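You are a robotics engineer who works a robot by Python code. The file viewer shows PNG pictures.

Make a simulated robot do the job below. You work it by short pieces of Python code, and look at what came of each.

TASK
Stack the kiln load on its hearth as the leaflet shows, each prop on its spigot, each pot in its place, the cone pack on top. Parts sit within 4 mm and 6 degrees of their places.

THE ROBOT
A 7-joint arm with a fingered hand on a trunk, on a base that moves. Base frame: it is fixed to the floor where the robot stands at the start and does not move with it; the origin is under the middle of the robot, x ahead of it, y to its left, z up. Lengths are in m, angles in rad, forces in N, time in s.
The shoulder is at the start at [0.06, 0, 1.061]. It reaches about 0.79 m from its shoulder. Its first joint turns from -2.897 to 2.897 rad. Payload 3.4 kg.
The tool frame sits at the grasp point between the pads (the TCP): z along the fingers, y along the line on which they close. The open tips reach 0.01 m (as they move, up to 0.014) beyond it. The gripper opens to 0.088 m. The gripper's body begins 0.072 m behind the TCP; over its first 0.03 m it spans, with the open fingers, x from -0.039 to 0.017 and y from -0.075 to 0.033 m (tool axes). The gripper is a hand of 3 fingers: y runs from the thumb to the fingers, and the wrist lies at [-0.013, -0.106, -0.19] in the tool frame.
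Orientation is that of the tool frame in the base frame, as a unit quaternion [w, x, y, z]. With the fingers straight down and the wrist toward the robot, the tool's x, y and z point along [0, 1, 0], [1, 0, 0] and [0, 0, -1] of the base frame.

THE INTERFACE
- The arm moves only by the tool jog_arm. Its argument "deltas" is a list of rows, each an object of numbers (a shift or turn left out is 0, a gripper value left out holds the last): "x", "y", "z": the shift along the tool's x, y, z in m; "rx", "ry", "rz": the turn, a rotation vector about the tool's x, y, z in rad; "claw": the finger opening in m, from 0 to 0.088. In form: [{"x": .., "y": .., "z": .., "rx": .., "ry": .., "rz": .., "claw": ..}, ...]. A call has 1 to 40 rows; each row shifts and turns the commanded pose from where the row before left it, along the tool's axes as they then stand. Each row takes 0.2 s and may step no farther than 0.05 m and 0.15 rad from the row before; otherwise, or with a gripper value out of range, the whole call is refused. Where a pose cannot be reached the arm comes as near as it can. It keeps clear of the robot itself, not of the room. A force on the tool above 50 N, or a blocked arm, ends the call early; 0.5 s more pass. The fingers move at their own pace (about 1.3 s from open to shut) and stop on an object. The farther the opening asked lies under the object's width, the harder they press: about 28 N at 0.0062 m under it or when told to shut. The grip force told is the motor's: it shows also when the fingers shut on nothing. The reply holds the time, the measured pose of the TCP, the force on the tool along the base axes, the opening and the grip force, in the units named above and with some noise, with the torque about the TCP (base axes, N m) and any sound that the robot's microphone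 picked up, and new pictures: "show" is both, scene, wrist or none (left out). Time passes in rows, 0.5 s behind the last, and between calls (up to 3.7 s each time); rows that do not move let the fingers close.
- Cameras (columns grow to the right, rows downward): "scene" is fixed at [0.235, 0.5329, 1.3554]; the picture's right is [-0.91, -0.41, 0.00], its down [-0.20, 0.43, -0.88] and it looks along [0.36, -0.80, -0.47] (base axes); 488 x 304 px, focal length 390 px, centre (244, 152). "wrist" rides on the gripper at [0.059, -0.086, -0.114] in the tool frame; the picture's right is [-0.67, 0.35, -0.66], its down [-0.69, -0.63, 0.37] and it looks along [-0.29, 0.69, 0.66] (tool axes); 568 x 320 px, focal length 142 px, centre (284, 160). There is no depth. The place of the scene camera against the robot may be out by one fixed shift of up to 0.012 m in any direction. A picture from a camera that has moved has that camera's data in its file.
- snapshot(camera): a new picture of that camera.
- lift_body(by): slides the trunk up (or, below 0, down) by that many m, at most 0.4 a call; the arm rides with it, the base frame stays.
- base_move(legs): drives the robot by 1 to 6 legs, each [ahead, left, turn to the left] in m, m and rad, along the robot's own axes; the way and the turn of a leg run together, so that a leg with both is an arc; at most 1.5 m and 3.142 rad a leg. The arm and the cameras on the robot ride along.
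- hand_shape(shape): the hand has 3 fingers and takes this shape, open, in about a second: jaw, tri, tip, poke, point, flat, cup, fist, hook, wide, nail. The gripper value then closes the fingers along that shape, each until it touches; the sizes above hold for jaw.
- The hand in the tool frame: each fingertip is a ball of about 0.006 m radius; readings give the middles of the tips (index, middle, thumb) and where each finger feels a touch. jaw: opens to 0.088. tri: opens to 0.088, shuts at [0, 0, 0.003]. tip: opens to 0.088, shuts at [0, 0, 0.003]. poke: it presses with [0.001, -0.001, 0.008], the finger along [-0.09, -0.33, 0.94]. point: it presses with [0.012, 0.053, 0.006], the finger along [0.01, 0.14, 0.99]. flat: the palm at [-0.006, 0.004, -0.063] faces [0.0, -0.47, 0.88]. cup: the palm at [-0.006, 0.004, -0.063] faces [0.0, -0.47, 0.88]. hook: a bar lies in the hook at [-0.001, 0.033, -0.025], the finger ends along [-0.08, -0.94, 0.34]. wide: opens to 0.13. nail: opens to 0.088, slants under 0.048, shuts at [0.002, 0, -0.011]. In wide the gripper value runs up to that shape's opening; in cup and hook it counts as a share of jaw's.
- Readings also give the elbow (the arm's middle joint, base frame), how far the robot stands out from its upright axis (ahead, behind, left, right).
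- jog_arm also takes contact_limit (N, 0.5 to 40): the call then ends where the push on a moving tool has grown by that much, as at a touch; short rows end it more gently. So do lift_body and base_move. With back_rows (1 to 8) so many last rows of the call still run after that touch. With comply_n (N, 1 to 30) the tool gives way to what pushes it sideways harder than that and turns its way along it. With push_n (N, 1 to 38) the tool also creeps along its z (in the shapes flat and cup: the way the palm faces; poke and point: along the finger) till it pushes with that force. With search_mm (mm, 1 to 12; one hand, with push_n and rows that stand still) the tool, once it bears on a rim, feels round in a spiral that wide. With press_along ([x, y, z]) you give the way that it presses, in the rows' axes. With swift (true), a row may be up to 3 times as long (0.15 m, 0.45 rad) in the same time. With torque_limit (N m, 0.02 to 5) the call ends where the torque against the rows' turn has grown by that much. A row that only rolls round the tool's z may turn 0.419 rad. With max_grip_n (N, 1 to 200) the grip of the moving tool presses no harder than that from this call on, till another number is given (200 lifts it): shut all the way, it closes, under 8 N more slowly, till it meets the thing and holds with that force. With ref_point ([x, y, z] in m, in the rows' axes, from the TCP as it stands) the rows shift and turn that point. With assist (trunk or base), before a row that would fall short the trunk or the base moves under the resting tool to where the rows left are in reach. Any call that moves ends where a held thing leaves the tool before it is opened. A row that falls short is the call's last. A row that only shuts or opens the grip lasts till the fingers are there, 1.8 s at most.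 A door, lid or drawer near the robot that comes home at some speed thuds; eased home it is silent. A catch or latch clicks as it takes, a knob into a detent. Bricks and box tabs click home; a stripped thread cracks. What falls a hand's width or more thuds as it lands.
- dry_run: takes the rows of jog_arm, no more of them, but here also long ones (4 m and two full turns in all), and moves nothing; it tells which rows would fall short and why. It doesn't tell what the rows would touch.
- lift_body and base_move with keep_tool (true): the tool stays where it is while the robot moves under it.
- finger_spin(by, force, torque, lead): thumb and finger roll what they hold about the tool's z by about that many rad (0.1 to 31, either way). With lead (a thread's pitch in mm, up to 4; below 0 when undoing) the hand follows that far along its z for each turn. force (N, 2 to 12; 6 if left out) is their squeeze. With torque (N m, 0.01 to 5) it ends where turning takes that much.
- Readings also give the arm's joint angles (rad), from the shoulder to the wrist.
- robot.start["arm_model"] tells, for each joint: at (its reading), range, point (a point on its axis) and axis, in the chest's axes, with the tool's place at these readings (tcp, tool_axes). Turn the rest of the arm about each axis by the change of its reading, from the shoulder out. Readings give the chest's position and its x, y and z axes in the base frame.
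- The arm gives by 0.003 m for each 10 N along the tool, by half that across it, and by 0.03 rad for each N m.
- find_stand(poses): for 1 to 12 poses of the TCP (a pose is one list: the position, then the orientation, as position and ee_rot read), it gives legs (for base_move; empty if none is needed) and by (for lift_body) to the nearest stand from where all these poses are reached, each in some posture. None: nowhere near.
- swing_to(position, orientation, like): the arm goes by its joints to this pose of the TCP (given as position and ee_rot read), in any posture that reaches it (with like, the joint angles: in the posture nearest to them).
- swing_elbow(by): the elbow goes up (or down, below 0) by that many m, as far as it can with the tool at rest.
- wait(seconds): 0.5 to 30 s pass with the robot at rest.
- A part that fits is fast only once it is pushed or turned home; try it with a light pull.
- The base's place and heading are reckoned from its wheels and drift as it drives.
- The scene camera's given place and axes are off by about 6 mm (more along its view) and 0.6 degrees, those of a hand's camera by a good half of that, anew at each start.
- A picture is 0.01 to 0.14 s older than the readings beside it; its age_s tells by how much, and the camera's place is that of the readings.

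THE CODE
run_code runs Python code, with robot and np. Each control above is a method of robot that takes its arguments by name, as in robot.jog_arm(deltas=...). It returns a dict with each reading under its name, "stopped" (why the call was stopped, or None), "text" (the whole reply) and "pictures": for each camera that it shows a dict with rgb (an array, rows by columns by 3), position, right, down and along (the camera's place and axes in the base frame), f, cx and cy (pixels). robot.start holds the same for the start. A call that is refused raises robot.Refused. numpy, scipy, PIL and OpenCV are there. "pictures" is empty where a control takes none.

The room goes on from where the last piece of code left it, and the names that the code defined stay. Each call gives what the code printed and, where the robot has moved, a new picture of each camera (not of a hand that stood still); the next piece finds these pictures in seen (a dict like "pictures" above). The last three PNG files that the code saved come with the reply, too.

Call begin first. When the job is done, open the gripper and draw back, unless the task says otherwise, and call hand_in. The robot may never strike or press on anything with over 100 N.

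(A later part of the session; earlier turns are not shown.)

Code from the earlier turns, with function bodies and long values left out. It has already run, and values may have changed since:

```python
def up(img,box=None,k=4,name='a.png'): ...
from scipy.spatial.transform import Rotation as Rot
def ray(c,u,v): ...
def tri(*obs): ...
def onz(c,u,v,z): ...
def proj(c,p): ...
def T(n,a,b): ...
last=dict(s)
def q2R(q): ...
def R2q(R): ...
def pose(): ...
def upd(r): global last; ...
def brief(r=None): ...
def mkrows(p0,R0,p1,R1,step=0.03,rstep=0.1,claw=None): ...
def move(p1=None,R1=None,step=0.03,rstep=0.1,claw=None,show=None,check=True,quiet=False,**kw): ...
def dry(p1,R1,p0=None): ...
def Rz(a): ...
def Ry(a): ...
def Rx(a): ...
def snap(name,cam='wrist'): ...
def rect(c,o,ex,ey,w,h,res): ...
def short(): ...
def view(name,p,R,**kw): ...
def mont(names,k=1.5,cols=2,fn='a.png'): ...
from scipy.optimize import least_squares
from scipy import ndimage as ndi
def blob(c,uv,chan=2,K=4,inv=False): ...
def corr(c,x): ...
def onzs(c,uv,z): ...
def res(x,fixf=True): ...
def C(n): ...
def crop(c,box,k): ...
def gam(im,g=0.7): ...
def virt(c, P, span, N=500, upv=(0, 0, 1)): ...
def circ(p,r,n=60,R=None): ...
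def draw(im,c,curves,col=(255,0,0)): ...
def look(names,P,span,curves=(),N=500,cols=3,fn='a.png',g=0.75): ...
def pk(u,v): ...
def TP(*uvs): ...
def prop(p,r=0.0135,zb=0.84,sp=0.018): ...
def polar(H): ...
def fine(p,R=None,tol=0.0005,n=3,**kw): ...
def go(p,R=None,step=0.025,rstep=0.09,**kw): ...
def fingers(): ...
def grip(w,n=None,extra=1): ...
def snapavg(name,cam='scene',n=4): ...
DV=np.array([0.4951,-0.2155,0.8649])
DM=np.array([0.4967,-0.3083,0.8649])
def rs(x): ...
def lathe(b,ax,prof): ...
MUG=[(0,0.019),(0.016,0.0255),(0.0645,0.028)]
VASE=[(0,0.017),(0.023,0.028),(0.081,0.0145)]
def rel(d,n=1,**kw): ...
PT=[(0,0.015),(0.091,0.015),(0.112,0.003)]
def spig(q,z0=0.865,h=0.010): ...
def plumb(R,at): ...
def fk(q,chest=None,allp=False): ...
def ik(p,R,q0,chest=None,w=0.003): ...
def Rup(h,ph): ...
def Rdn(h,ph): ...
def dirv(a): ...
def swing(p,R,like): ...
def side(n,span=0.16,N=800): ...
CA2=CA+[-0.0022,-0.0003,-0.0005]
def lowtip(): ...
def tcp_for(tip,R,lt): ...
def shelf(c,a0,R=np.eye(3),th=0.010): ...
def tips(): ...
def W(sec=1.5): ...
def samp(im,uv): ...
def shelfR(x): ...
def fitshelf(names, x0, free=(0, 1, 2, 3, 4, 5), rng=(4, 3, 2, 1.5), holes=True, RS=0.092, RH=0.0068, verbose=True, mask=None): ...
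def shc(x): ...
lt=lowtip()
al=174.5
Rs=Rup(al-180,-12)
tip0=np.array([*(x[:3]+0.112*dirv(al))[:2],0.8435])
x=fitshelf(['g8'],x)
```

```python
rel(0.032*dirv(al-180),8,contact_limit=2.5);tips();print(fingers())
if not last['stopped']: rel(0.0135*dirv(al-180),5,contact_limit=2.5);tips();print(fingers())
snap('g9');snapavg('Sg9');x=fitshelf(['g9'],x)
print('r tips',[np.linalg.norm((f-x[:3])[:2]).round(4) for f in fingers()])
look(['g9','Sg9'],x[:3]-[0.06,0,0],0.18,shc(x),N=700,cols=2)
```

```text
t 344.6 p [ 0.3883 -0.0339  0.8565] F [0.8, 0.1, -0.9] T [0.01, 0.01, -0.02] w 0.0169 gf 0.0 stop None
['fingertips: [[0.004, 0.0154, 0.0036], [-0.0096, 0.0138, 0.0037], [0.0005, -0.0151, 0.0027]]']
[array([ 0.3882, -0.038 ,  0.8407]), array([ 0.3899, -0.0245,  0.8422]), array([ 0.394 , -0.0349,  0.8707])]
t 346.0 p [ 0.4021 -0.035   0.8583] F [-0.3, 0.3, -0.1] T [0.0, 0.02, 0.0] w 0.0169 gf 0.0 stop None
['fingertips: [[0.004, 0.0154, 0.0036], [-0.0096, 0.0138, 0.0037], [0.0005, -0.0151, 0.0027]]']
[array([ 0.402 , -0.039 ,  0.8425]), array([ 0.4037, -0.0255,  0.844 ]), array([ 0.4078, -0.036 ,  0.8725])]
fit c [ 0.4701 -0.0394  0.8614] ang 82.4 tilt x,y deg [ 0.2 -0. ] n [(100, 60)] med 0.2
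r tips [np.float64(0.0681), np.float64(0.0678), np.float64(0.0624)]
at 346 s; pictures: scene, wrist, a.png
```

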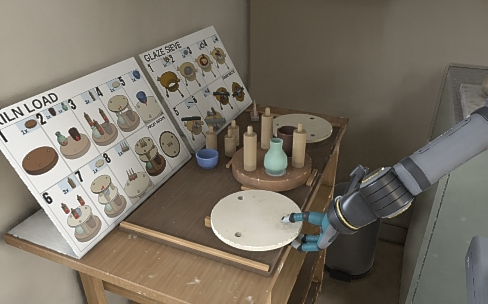

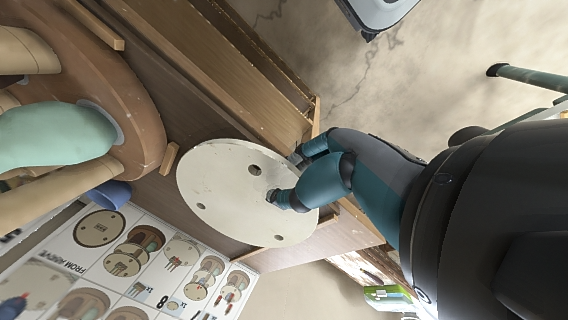

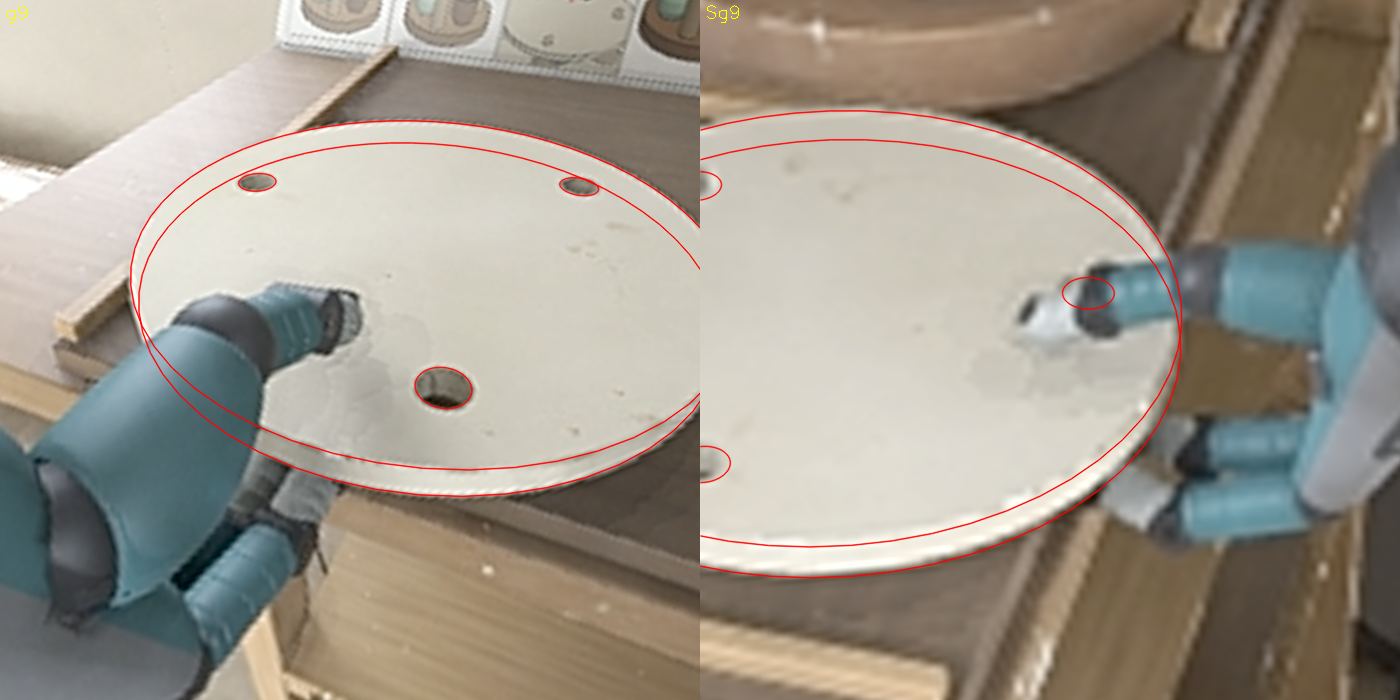

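```python
def path(poses,**kw):
    p,R=pose();rows=[]
    for p1,R1 in poses:
        rows+=mkrows(p,R,np.array(p1,float),R1,0.05,0.15);p,R=np.array(p1,float),R1
    r=upd(robot.jog_arm(deltas=rows,**kw));brief();sh=[l for l in short() if not l.startswith('touch')]
    if sh: print(sh)
    return r
p,R=pose();lt=lowtip();tp=p+R@lt;h=al-180
rel([0,0,0.008],4,contact_limit=6);tips()
p,R=pose();tp=p+R@lt
ps=[]
for k in range(1,11):
    f=k/10;Rk=Rup(h,-12+23*f);ps.append((tcp_for(tp+f*(0.003*dirv(h)+np.array([0,0,0.014])),Rk,lt),Rk))
path(ps,contact_limit=6);tips();W(1)
snap('h1');snapavg('Sh1')
x1=x.copy();x1[2]+=0.011;x1[5]=np.radians(7.3);x1=fitshelf(['h1'],x1,rng=(5,4,3,2,1.5))
print('r tips',[(shelfR(x1).T@(f-x1[:3])) for f in fingers()])
look(['h1','Sh1'],x1[:3]-[0.03,0,0],0.25,shc(x1),N=700,cols=2)
```

```text
t 347.5 p [ 0.403  -0.0354  0.8663] F [0.4, -0.5, -2.9] T [-0.01, 0.03, -0.02] w 0.0166 gf 0.1 stop None
['fingertips: [[0.0057, 0.0154, 0.0031], [-0.0084, 0.0158, 0.0041], [0.0005, -0.0151, 0.0027]]', 'touch: [[0.0053, 0.0108, 0.0026], [-0.0083, 0.0107, 0.0033], -]']
t 350.3 p [ 0.3998 -0.0337  0.8783] F [-0.4, -0.1, -3.0] T [-0.04, -0.01, 0.01] w 0.0165 gf 0.1 stop None
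['fingertips: [[0.0059, 0.014, 0.003], [-0.0088, 0.0137, 0.0044], [0.0005, -0.0151, 0.0027]]', 'touch: [[0.0051, 0.0097, 0.0051], [-0.0088, 0.0093, 0.0053], -]']
meanF [-0.32, 0.61, -2.9] T [-0.03, 0.03, -0.02] p [0.4, -0.0337, 0.8784] w 0.0169 gf 0.1
fit c [ 0.4721 -0.0384  0.8729] ang 82.4 tilt x,y deg [0.2 6.7] n [(91, 57)] med 0.11
r tips [array([-0.0106,  0.0648, -0.0154]), array([ 0.0041,  0.0652, -0.0154]), array([-0.0056,  0.0743,  0.0122])]
at 351 s; pictures: scene, wrist, a.png
```

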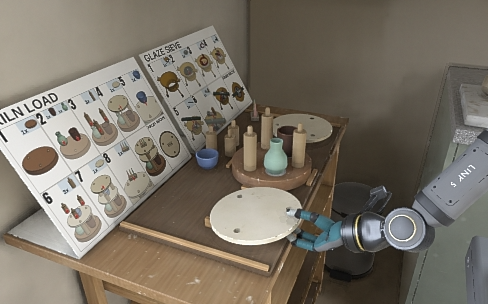

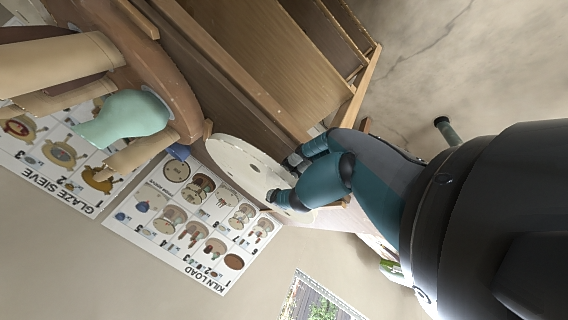

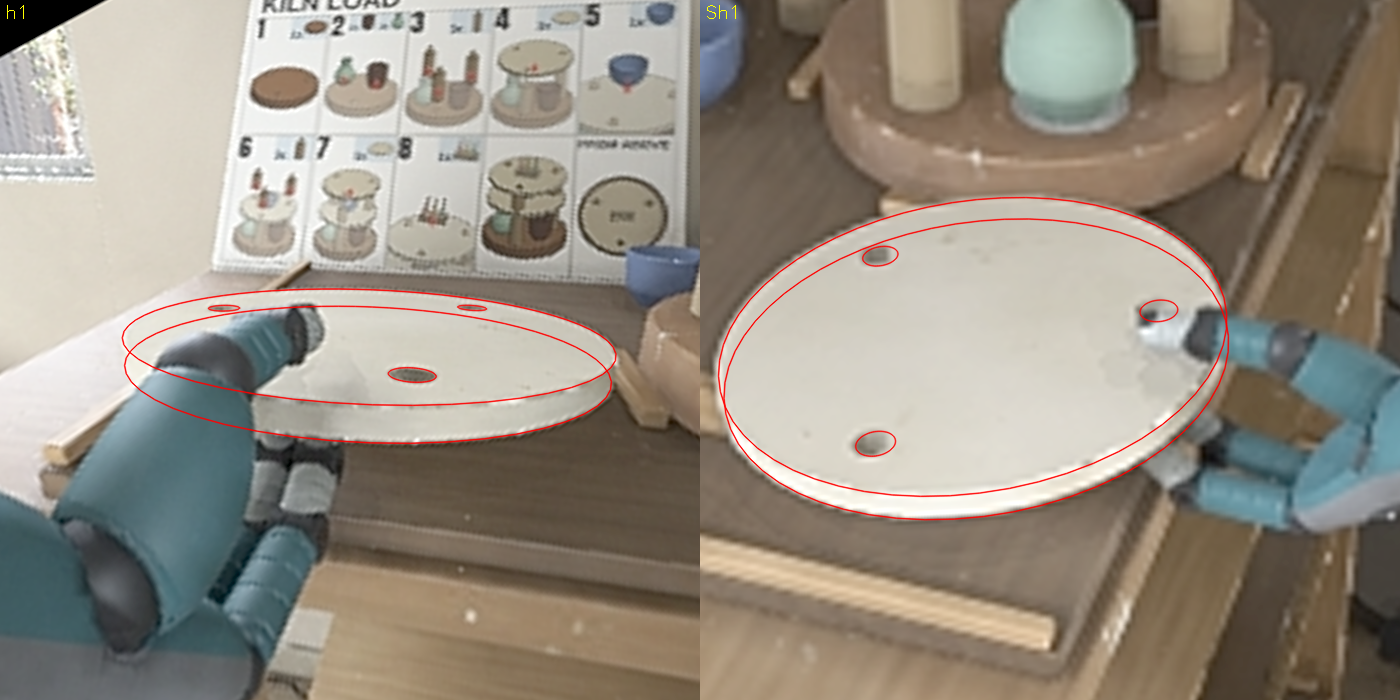

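```python
grip(0.0,200,4);W(1);tips()
snap('h2');x2=fitshelf(['h2'],x1)
def inhand(x):
    p,R=pose();Rs_=shelfR(x);n=R.T@Rs_[:,2]
    print('centre in tool',R.T@(x[:3]-p),'rel pitch %.1f roll %.1f'%(np.degrees(np.arctan2(n[2],-n[1])),np.degrees(np.arctan2(n[0],-n[1]))))
    return R.T@(x[:3]-p),R.T@Rs_
inhand(x2)
p,R=pose()
move(p,Rup(h,16),rstep=0.02,contact_limit=10);W(1);tips()
snap('h3');snapavg('Sh3');x3=fitshelf(['h3'],x2+[0,0,0.003,0,0,-0.04],rng=(5,4,3,2,1.5));inhand(x3)
look(['h3','Sh3'],x3[:3]-[0.03,0,0],0.25,shc(x3),N=700,cols=2)
```

```text
t 354.2 p [ 0.3999 -0.0335  0.8785] F [-0.4, 0.8, 0.1] T [0.09, 0.25, 0.08] w 0.0085 gf 28.2 stop None
['fingertips: [[0.009, 0.0131, 0.0023], [-0.0087, 0.0153, 0.0024], [0.0014, -0.0043, 0.0025]]', 'touch: [[0.009, 0.0104, 0.0037], [-0.0088, 0.0119, 0.0065], [0.0019, -0.0012, 0.0017]]']
meanF [-0.5, 0.33, -0.01] T [0.07, 0.26, 0.04] p [0.3999, -0.0336, 0.8786] w 0.0086 gf 27.5
['mean force: [-0.5, 0.33, -0.01]', 'fingertips: [[0.0072, 0.0133, 0.0026], [-0.0087, 0.0153, 0.0024], [0.0014, -0.0043, 0.0025]]', 'touch: [[0.0067, 0.0116, 0.0037], [-0.0066, 0.0125, 0.0058], [0.0024, 0.0001, 0.0008]]']
fit c [ 0.4735 -0.0401  0.8726] ang 82.6 tilt x,y deg [0.2 6.2] n [(92, 60)] med 0.19
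centre in tool [-0.0008  0.0196  0.0715] rel pitch 16.9 roll -0.3
t 356.7 p [ 0.4004 -0.0332  0.8783] F [0.1, -0.7, 0.1] T [0.03, 0.37, 0.0] w 0.0089 gf 28.2 stop None
meanF [0.02, -0.09, -0.16] T [0.05, 0.36, 0.01] p [0.4004, -0.0333, 0.8784] w 0.0089 gf 28.2
['mean force: [0.02, -0.09, -0.16]', 'fingertips: [[0.0072, 0.0133, 0.0026], [-0.0087, 0.0153, 0.0024], [0.0014, -0.0043, 0.0025]]', 'touch: [[0.0076, 0.0109, 0.0032], [-0.0062, 0.0117, 0.0068], [0.0018, -0.0018, 0.0013]]']
fit c [ 0.4718 -0.0392  0.8774] ang 81.9 tilt x,y deg [-0.3  3. ] n [(89, 60)] med 0.18
centre in tool [-0.0011  0.0202  0.0687] rel pitch 18.5 roll -0.6
at 358 s; pictures: scene, wrist, a.png
```

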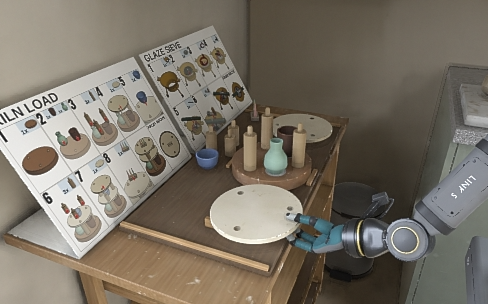

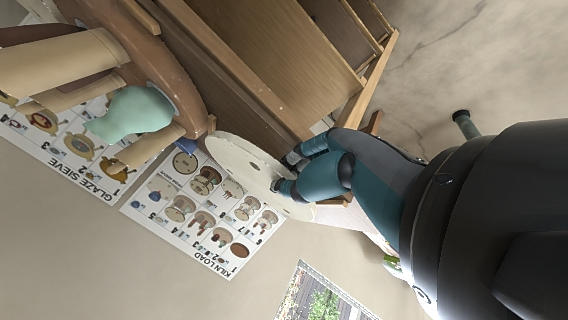

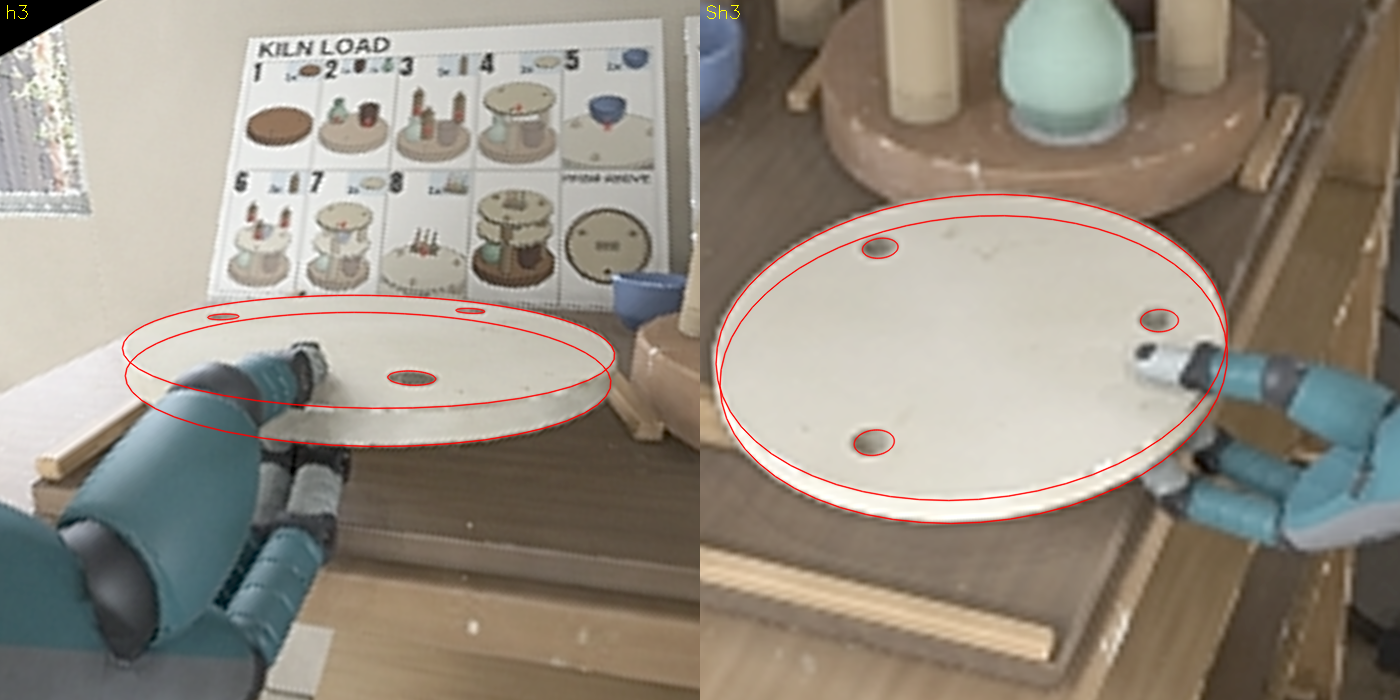

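```python
ch,Rh=inhand(x3)
def held(ch,Rh):
    p,R=pose();Rs_=R@Rh;n=Rs_[:,2];rv=Rot.align_vectors([n],[[0,0,1]])[0].as_rotvec();Rr=Rot.from_rotvec(rv).as_matrix().T@Rs_
    return np.r_[p+R@ch,np.degrees(np.arctan2(Rr[1,0],Rr[0,0])),rv[:2]]
def shelf_to(c,ang,**kw):
    R=Rz(ang)@Rh.T;p=np.array(c)-R@ch;return move(p,R,**kw)
shelf_to([0.472,-0.039,0.885],82,step=0.004,rstep=0.02);W(3);tips()
snap('h4');snapavg('Sh4');x4=fitshelf(['h4'],held(ch,Rh));inhand(x4);xs=fitshelf(['Sh4'],x4,free=(0,1,3,4,5));fitshelf(['h4','Sh4'],x4)
W(5);snap('h5');x5=fitshelf(['h5'],x4);ch,Rh=inhand(x5)
```

```text
centre in tool [-0.0011  0.0202  0.0687] rel pitch 18.5 roll -0.6
t 358.6 p [ 0.4004 -0.0344  0.8839] F [0.4, 0.0, -4.7] T [0.02, 0.38, 0.0] w 0.0091 gf 27.8 stop None
meanF [-0.08, -0.03, -5.07] T [0.03, 0.41, -0.02] p [0.4004, -0.0345, 0.8837] w 0.0093 gf 28.4
['mean force: [-0.08, -0.03, -5.07]', 'fingertips: [[0.0042, 0.0145, 0.0026], [-0.0075, 0.0141, 0.003], [0.0008, -0.0046, 0.0019]]', 'touch: [[0.0049, 0.0111, 0.004], [-0.0057, 0.0116, 0.007], [0.0004, -0.0016, 0.0008]]']
fit c [ 0.4736 -0.0413  0.8841] ang 81.9 tilt x,y deg [3.2 0.1] n [(85, 60)] med 0.19
centre in tool [-0.0004  0.023   0.0699] rel pitch 19.0 roll 2.9
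fit c [ 0.474  -0.0403  0.8841] ang 81.4 tilt x,y deg [3.2 0.7] n [(115, 60)] med 0.19
fit c [ 0.474  -0.041   0.8839] ang 81.9 tilt x,y deg [3.2 0.2] n [(87, 60), (115, 60)] med 0.2
meanF [0.07, -0.09, -5.14] T [0.03, 0.41, 0.02] p [0.4004, -0.0345, 0.8837] w 0.0091 gf 28.1
fit c [ 0.4735 -0.0413  0.8842] ang 81.5 tilt x,y deg [1.9 0.3] n [(95, 60)] med 0.19
centre in tool [-0.0004  0.0228  0.0698] rel pitch 19.0 roll 1.5
at 367 s; pictures: scene, wrist
```

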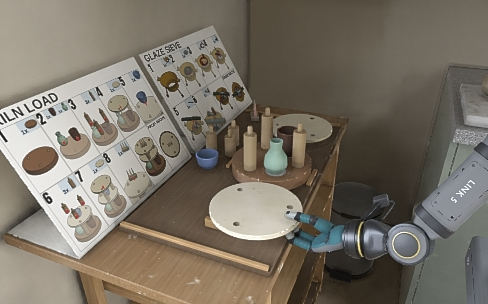

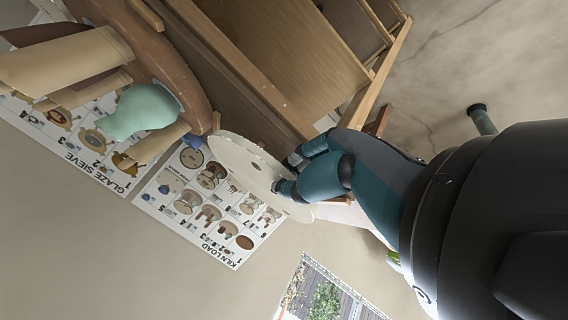

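```python
for i in range(6):
    upd(robot.wait(seconds=2));snap('h5');x5=fitshelf(['h5'],x5,verbose=False);ch,Rh=inhand(x5);print('  ang',x5[3].round(1),last['fingertips'],last['gripper_width'])
```

```text
centre in tool [-0.0004  0.0229  0.0698] rel pitch 19.0 roll 1.5
  ang 81.5 [[0.0052, 0.0129, 0.0027], [-0.0075, 0.0141, 0.003], [0.0008, -0.0046, 0.0019]] 0.0091
centre in tool [-0.0004  0.0229  0.0699] rel pitch 19.0 roll 1.5
  ang 81.5 [[0.0052, 0.0129, 0.0027], [-0.0075, 0.0141, 0.003], [0.0008, -0.0046, 0.0019]] 0.0091
centre in tool [-0.0004  0.0228  0.0697] rel pitch 19.0 roll 1.4
  ang 81.5 [[0.0052, 0.0129, 0.0027], [-0.0075, 0.0141, 0.003], [0.0008, -0.0046, 0.0019]] 0.0091
centre in tool [-0.003   0.0233  0.0696] rel pitch 19.5 roll 3.7
  ang 83.2 [[0.0049, 0.0147, 0.0025], [-0.0096, 0.0137, 0.0032], [0.0008, -0.0046, 0.0019]] 0.009
centre in tool [-0.0028  0.023   0.0694] rel pitch 19.5 roll 3.8
  ang 83.0 [[0.0049, 0.0147, 0.0025], [-0.0101, 0.0142, 0.0033], [0.0009, -0.0031, 0.0021]] 0.0086
centre in tool [-0.0023  0.0232  0.0698] rel pitch 19.3 roll 3.0
  ang 82.4 [[0.0049, 0.0147, 0.0025], [-0.0101, 0.0142, 0.0033], [0.0009, -0.0031, 0.0021]] 0.0087
at 379 s; pictures: scene, wrist
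```

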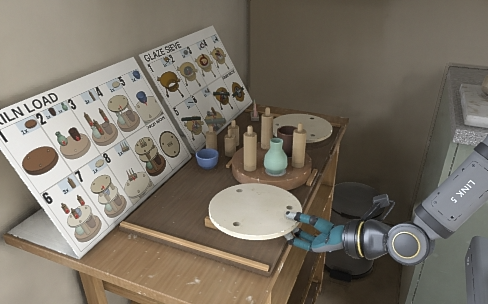

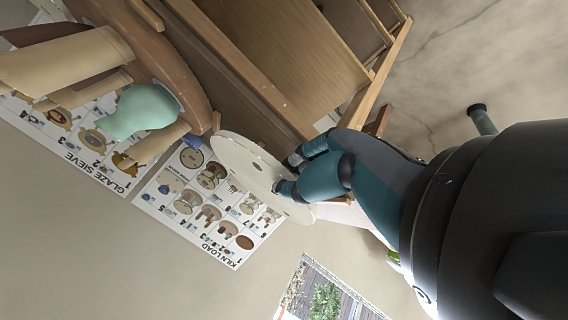

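```python
HCn=np.array([0.5233-0.001,-0.2608-0.0007]);ANG=61.0
shelf_to([0.472,-0.039,1.02],82,step=0.008,rstep=0.02);print(last['joint angles'],short())
snap('i0');x5=fitshelf(['i0'],held(ch,Rh));ch,Rh=inhand(x5)
shelf_to([*HCn,1.02],ANG,step=0.008,rstep=0.02);print(last['joint angles'],short())
snap('i1');x5=fitshelf(['i1'],held(ch,Rh));ch,Rh=inhand(x5)
snapavg('Si1');fitshelf(['Si1'],x5,free=(0,1,3,4,5))
def props(c,ang,zb,prof): return sum([lathe(np.r_[c[:2],zb]+0.068*dirv(ang+120*k),[0,0,1],prof) for k in range(3)],[])
look(['i1','Si1'],[*HCn,0.96],0.25,shc(x5)+props(HCn,ANG,0.8635,PT),N=850,cols=2)
```

```text
t 382.6 p [ 0.3973 -0.035   1.0191] F [0.6, -0.9, -5.6] T [0.02, 0.37, 0.01] w 0.0086 gf 28.1 stop None
[-0.866, 0.003, -0.201, 2.096, -1.709, 0.742, -1.154] ['touch: [[0.0054, 0.011, 0.0032], [-0.0115, 0.0122, 0.0066], [-0.0012, -0.001, 0.0004]]']
fit c [ 0.469  -0.039   1.0211] ang 81.2 tilt x,y deg [-1.1 -0.6] n [(78, 60)] med 0.18
centre in tool [-0.0032  0.0225  0.0682] rel pitch 19.2 roll 1.8
t 388.2 p [ 0.4565 -0.2317  1.0195] F [-1.3, -0.4, -5.1] T [0.17, 0.36, 0.0] w 0.0086 gf 27.7 stop None
[-0.595, 0.093, -0.405, 1.993, -1.726, 0.602, -1.148] ['touch: [[0.0046, 0.0113, 0.0044], [-0.011, 0.0125, 0.006], [-0.0009, -0.0011, 0.0006]]']
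fit c [ 0.5231 -0.2615  1.0212] ang 61.1 tilt x,y deg [ 0.  -0.2] n [(84, 60)] med 0.26
centre in tool [-0.0018  0.0226  0.0694] rel pitch 19.2 roll 1.9
fit c [ 0.5247 -0.2629  1.0212] ang 61.6 tilt x,y deg [0.1 0.1] n [(104, 47)] med 0.12
at 388 s; pictures: scene, wrist, a.png
```

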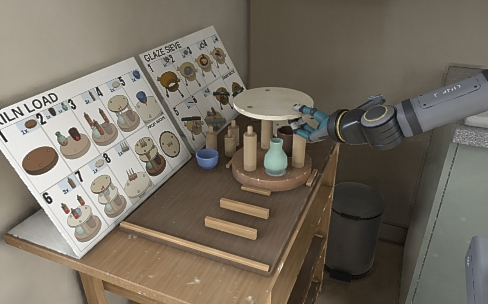

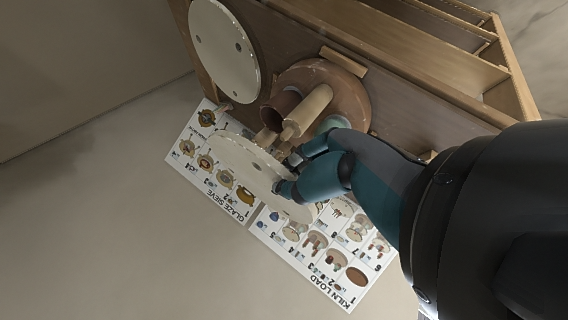

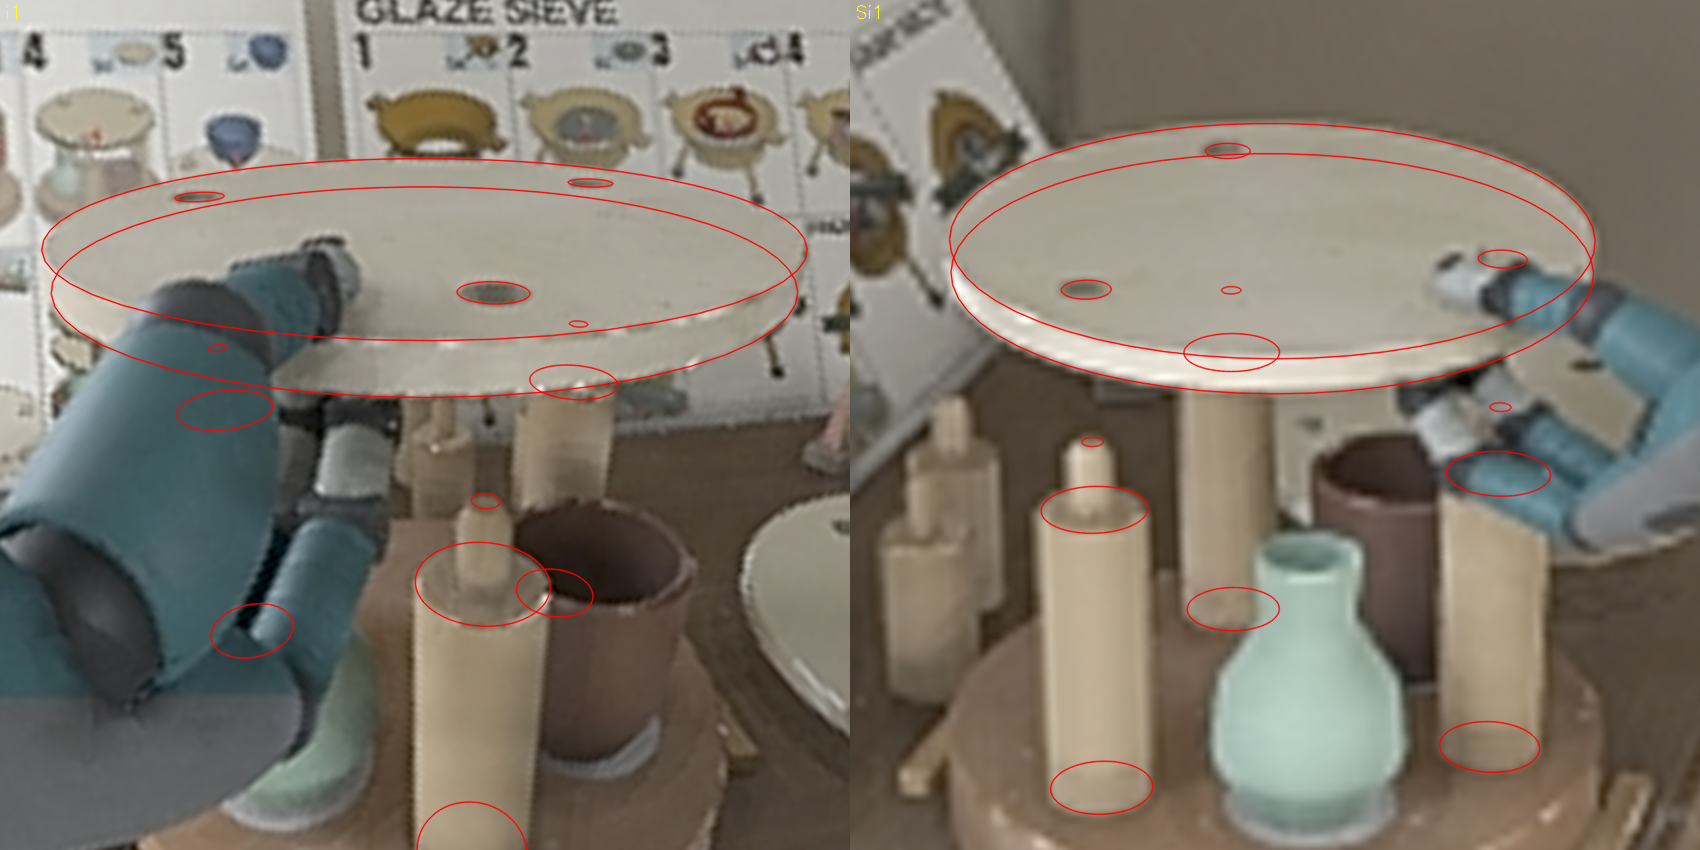

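```python
def refit(n='j'):
    global ch,Rh,x5
    snap(n);x5=fitshelf([n],held(ch,Rh));p,R=pose();ch,Rh=R.T@(x5[:3]-p),R.T@shelfR(x5);return x5
def holeerr(x,c,ang):
    return np.array([x[:3]+shelfR(x)@(0.068*dirv(120*k))-np.r_[c[:2],0]-0.068*dirv(ang+120*k) for k in range(3)])
shelf_to([*HCn,0.992],ANG,step=0.006,rstep=0.02,contact_limit=3);refit('j1');print(holeerr(x5,HCn,ANG))
snapavg('Sj1');fitshelf(['Sj1'],x5,free=(0,1,3,4,5))
look(['j1','Sj1'],[*HCn,0.96],0.22,shc(x5)+props(HCn,ANG,0.8635,PT),N=850,cols=2)
```

```text
t 390.1 p [ 0.4548 -0.2317  0.99  ] F [-0.1, 0.8, -4.4] T [0.15, 0.33, 0.03] w 0.0091 gf 28.3 stop None
fit c [ 0.5237 -0.2615  0.9919] ang 61.7 tilt x,y deg [-0.1  0.4] n [(54, 60)] med 0.18
[[ 0.0007  0.0004  0.9916]
 [ 0.0015 -0.0009  0.9924]
 [ 0.0022  0.0004  0.9917]]
fit c [ 0.5229 -0.2623  0.9919] ang 61.5 tilt x,y deg [-0.4  0.8] n [(97, 48)] med 0.19
at 390 s; pictures: scene, wrist, a.png
```

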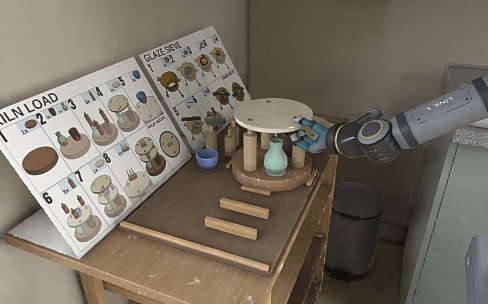

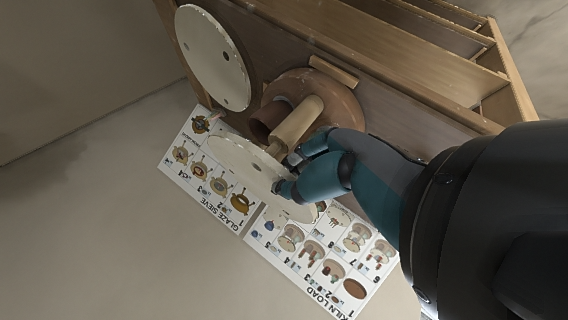

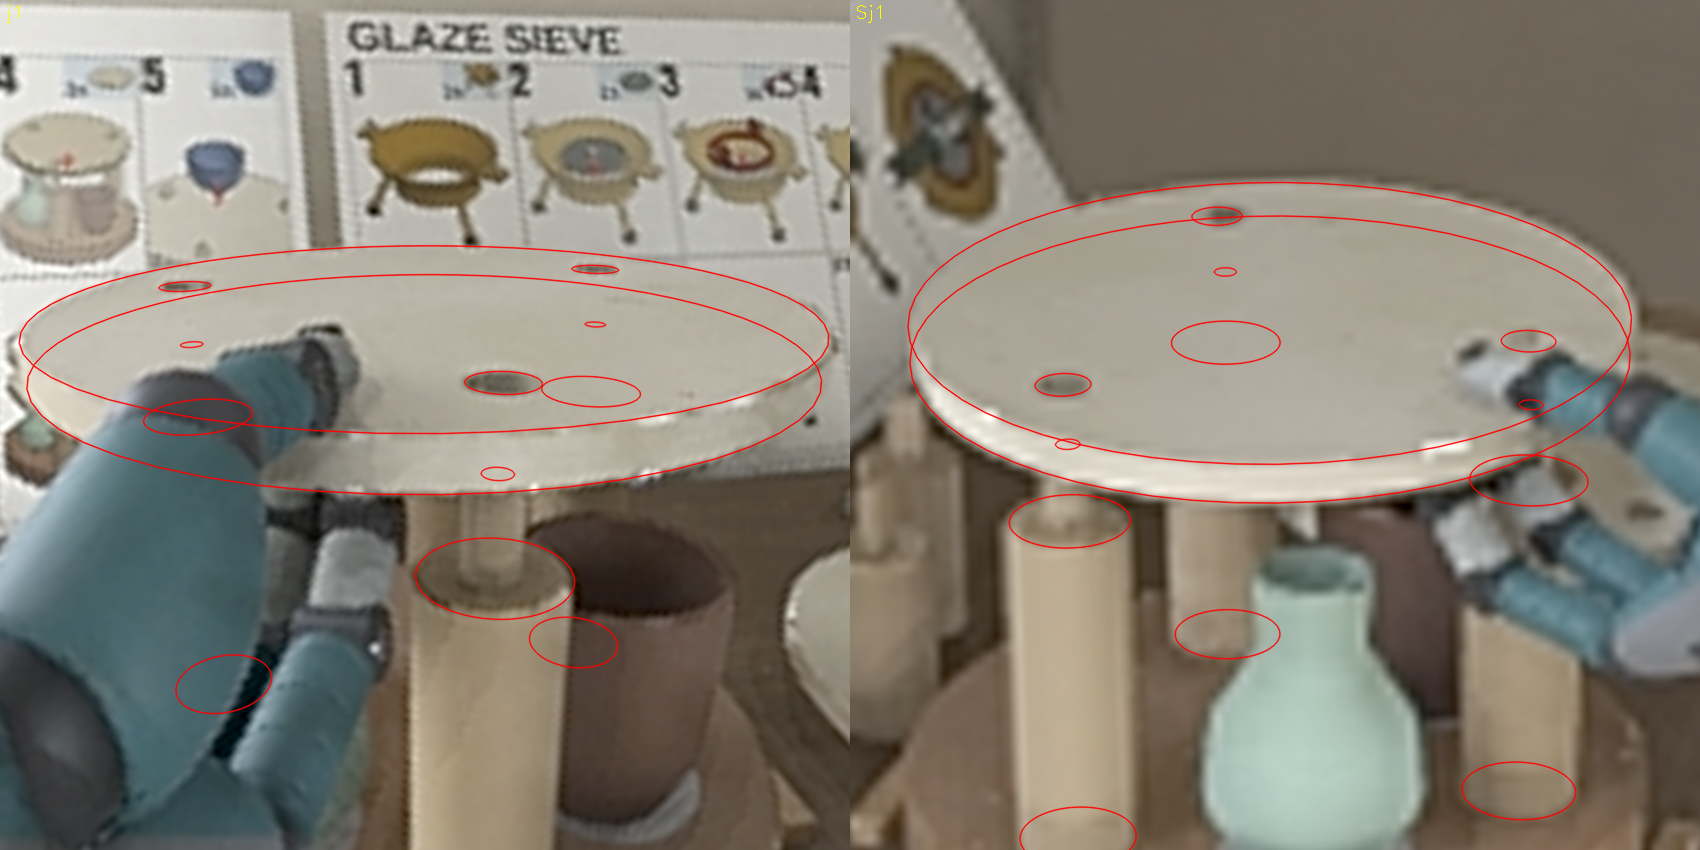

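```python
HT=np.array([0.5232,-0.2610])
shelf_to([*HT,0.987],ANG,step=0.003,rstep=0.02,contact_limit=2.5);refit('j2');print(holeerr(x5,HT,ANG))
if not last['stopped']:
    rel([0,0,-0.009],5,contact_limit=2.5);W(1);refit('j3');print(holeerr(x5,HT,ANG))
snap('j3');snapavg('Sj3')
look(['j3','Sj3'],[*HCn,0.96],0.22,shc(x5)[:2],N=850,cols=2)
```

```text
t 391.1 p [ 0.4549 -0.2306  0.9842] F [0.2, -0.5, -4.9] T [0.16, 0.3, -0.01] w 0.0091 gf 27.9 stop None
fit c [ 0.5227 -0.2614  0.9872] ang 61.2 tilt x,y deg [ 0.1 -0.1] n [(63, 52)] med 0.19
[[-0.0007 -0.0003  0.9873]
 [-0.0005 -0.0006  0.9871]
 [-0.0004 -0.0003  0.9872]]
t 392.7 p [ 0.4554 -0.2306  0.9748] F [0.7, 0.1, -5.0] T [0.14, 0.31, 0.03] w 0.0091 gf 28.3 stop None
meanF [0.14, 0.09, -4.96] T [0.16, 0.31, -0.01] p [0.4554, -0.231, 0.9748] w 0.0092 gf 28.3
fit c [ 0.5226 -0.2616  0.9768] ang 61.8 tilt x,y deg [ 0.8 -0.2] n [(77, 55)] med 0.16
[[-0.0014 -0.0001  0.9777]
 [-0.0005 -0.0016  0.9765]
 [ 0.0003 -0.0001  0.9761]]
at 394 s; pictures: scene, wrist, a.png
```

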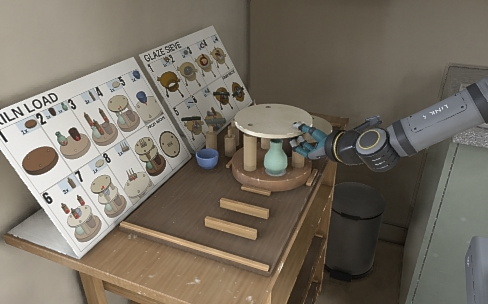

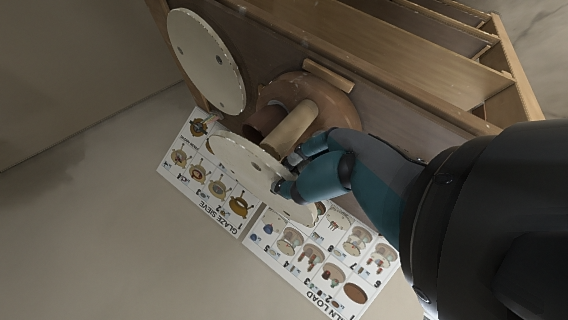

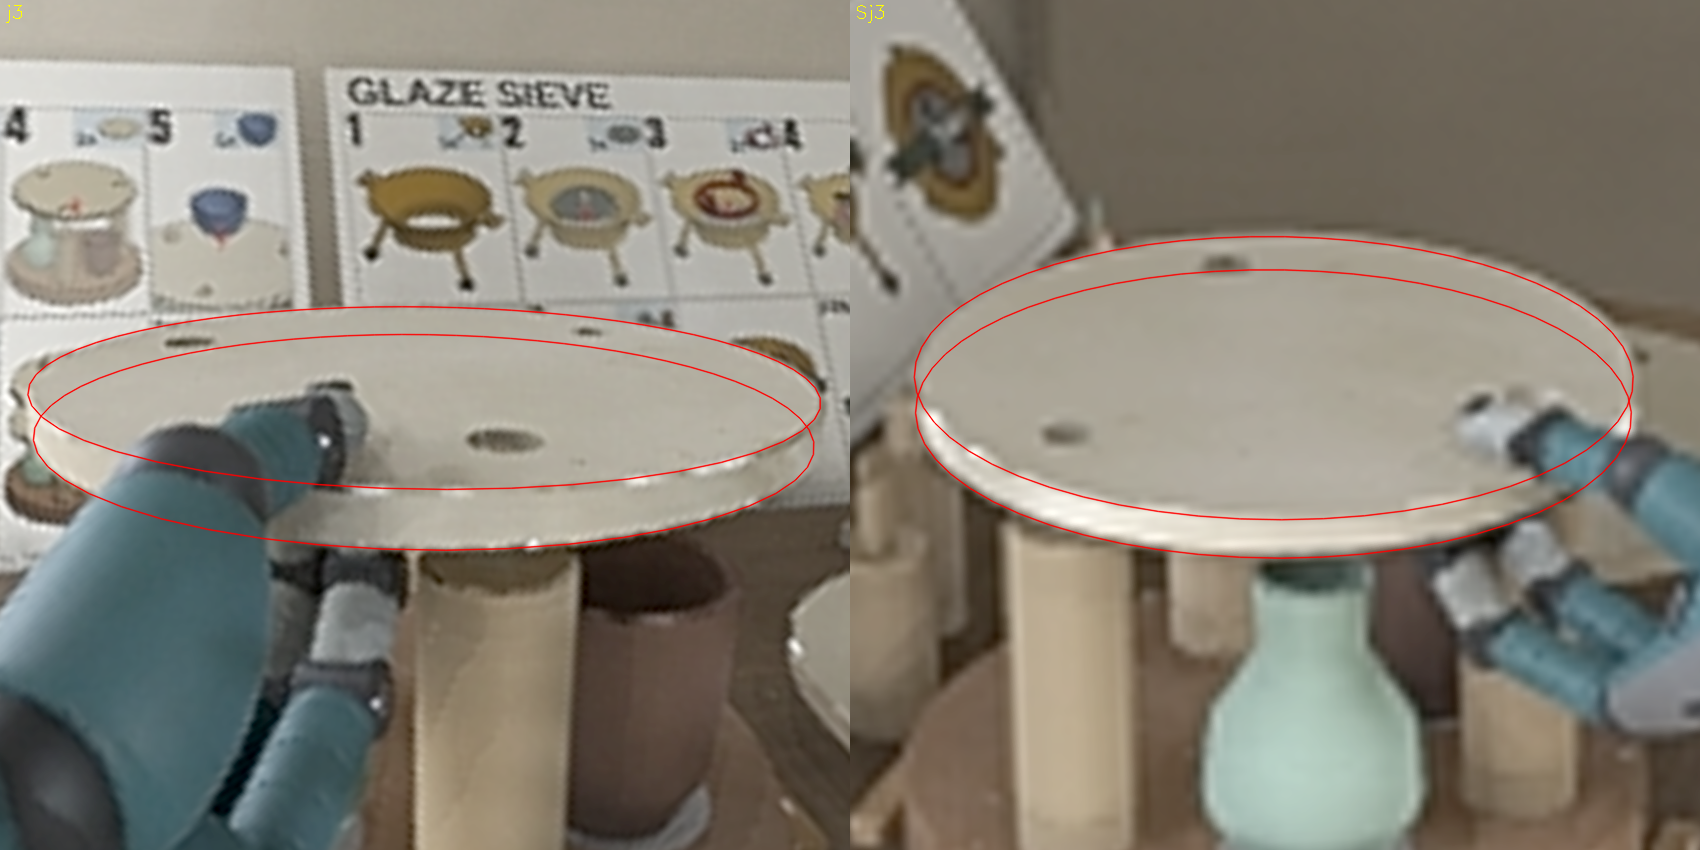

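```python
rel([0,0,-0.007],4,contact_limit=2.5);W(1);refit('j4')
if not last['stopped']:
    rel([0,0,-0.007],5,contact_limit=3.5);W(1);refit('j4');tips()
snapavg('Sj4')
look(['j4','Sj4'],[*HCn,0.94],0.22,shc(x5)[:2],N=850,cols=2)
```

```text
t 395.1 p [ 0.4557 -0.231   0.9678] F [-0.2, -0.4, -6.4] T [0.15, 0.32, 0.01] w 0.0092 gf 28.1 stop None
meanF [-0.15, -0.13, -5.04] T [0.16, 0.3, -0.02] p [0.4557, -0.231, 0.9678] w 0.0092 gf 28.1
fit c [ 0.5209 -0.2608  0.9719] ang 61.5 tilt x,y deg [ 0.9 -0.3] n [(82, 57)] med 0.21
t 397.6 p [ 0.4546 -0.2313  0.9619] F [1.2, -0.2, -2.1] T [0.15, 0.31, 0.05] w 0.0092 gf 28.3 stop None
meanF [0.09, 0.52, -1.92] T [0.12, 0.28, 0.04] p [0.4545, -0.2314, 0.9618] w 0.0091 gf 28.0
fit c [ 0.522  -0.2625  0.965 ] ang 61.3 tilt x,y deg [ 0.1 -0.2] n [(78, 44)] med 0.21
['mean force: [0.09, 0.52, -1.92]', 'fingertips: [[0.0057, 0.0122, 0.0018], [-0.0102, 0.0135, 0.0034], [-0.0003, -0.0051, 0.0025]]', 'touch: [[0.0067, 0.0093, 0.0037], [-0.0112, 0.0108, 0.0074], [-0.001, -0.0012, 0.0016]]']
at 399 s; pictures: scene, wrist, a.png
```

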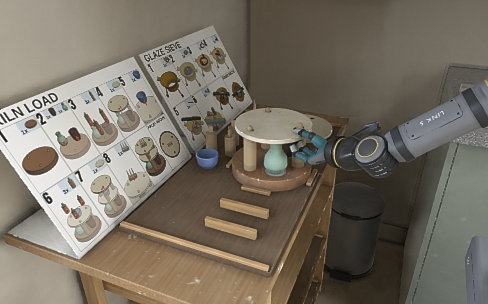

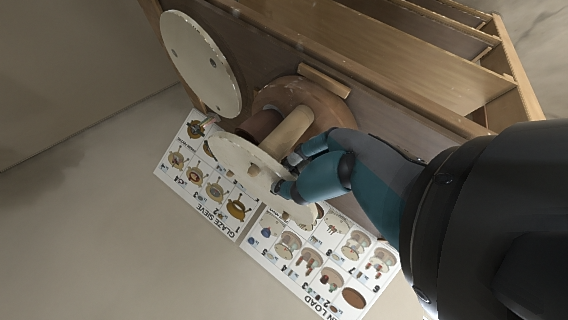

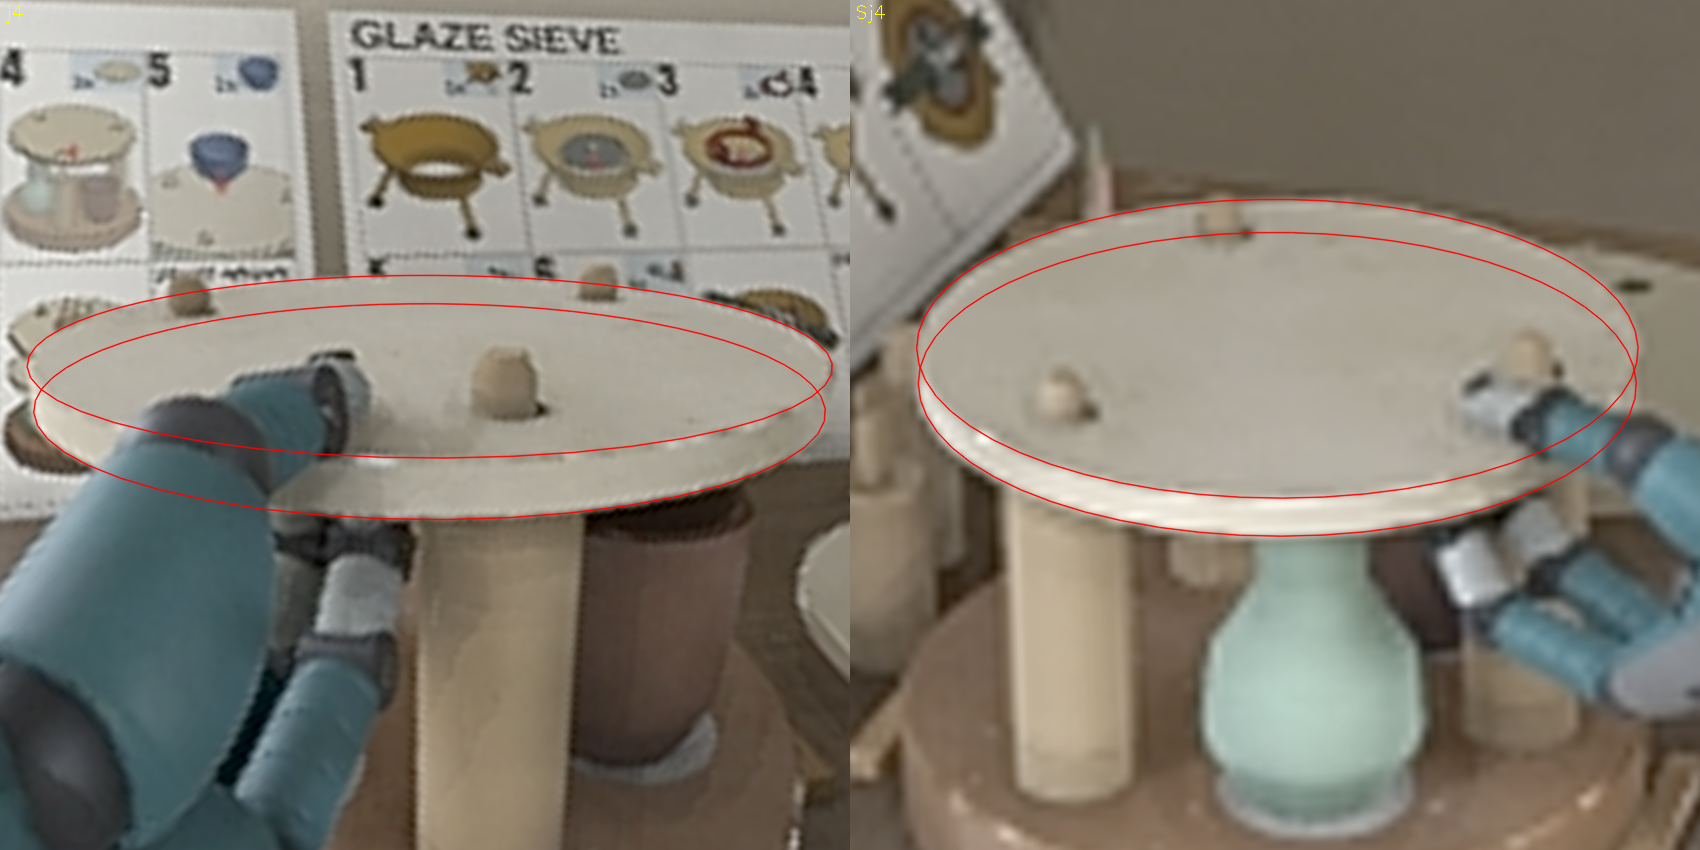

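```python
grip(0.023,None,3);W(1);tips();print(fingers())
rel(0.03*dirv(150),8,contact_limit=2);tips()
if not last['stopped']: rel(0.06*dirv(153),5)
snap('j5');snapavg('Sj5');x5=fitshelf(['j5'],x5);fitshelf(['Sj5'],x5,free=(0,1,3,4,5))
cv=lathe(DV,[0,0,1],VASE)[:2]+lathe(DM,[0,0,1],MUG)[::2]
look(['j5','Sj5'],[*HCn,0.92],0.24,shc(x5)[:2]+cv,N=850,cols=2)
```

```text
t 401.1 p [ 0.4547 -0.2322  0.96  ] F [0.1, -0.9, 0.2] T [-0.01, 0.02, 0.01] w 0.0251 gf 0.0 stop None
['fingertips: [[0.005, 0.0174, 0.0032], [-0.0089, 0.017, 0.0026], [0.0006, -0.0172, 0.002]]']
meanF [0.03, -0.07, -0.42] T [0.01, 0.01, -0.02] p [0.4547, -0.2323, 0.9599] w 0.0251 gf 0.0
['mean force: [0.03, -0.07, -0.42]', 'fingertips: [[0.005, 0.0174, 0.0032], [-0.0089, 0.017, 0.0026], [0.0006, -0.0172, 0.002]]']
[array([ 0.4602, -0.241 ,  0.9447]), array([ 0.4658, -0.2283,  0.9445]), array([ 0.4512, -0.2308,  0.9768])]
t 404.2 p [ 0.4294 -0.2172  0.9616] F [0.4, 0.7, -0.3] T [0.0, -0.01, 0.02] w 0.0251 gf 0.1 stop None
['fingertips: [[0.005, 0.0174, 0.0032], [-0.0089, 0.017, 0.0026], [0.0006, -0.0172, 0.002]]']
t 405.8 p [ 0.376  -0.1894  0.9609] F [0.1, -0.3, -0.2] T [0.0, 0.02, 0.04] w 0.0251 gf 0.0 stop None
fit c [ 0.5205 -0.2605  0.9648] ang 61.4 tilt x,y deg [ 0.5 -0.2] n [(78, 45)] med 0.31
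fit c [ 0.5219 -0.2626  0.9648] ang 61.7 tilt x,y deg [-0.   0.3] n [(119, 50)] med 0.19
at 406 s; pictures: scene, wrist, a.png
```

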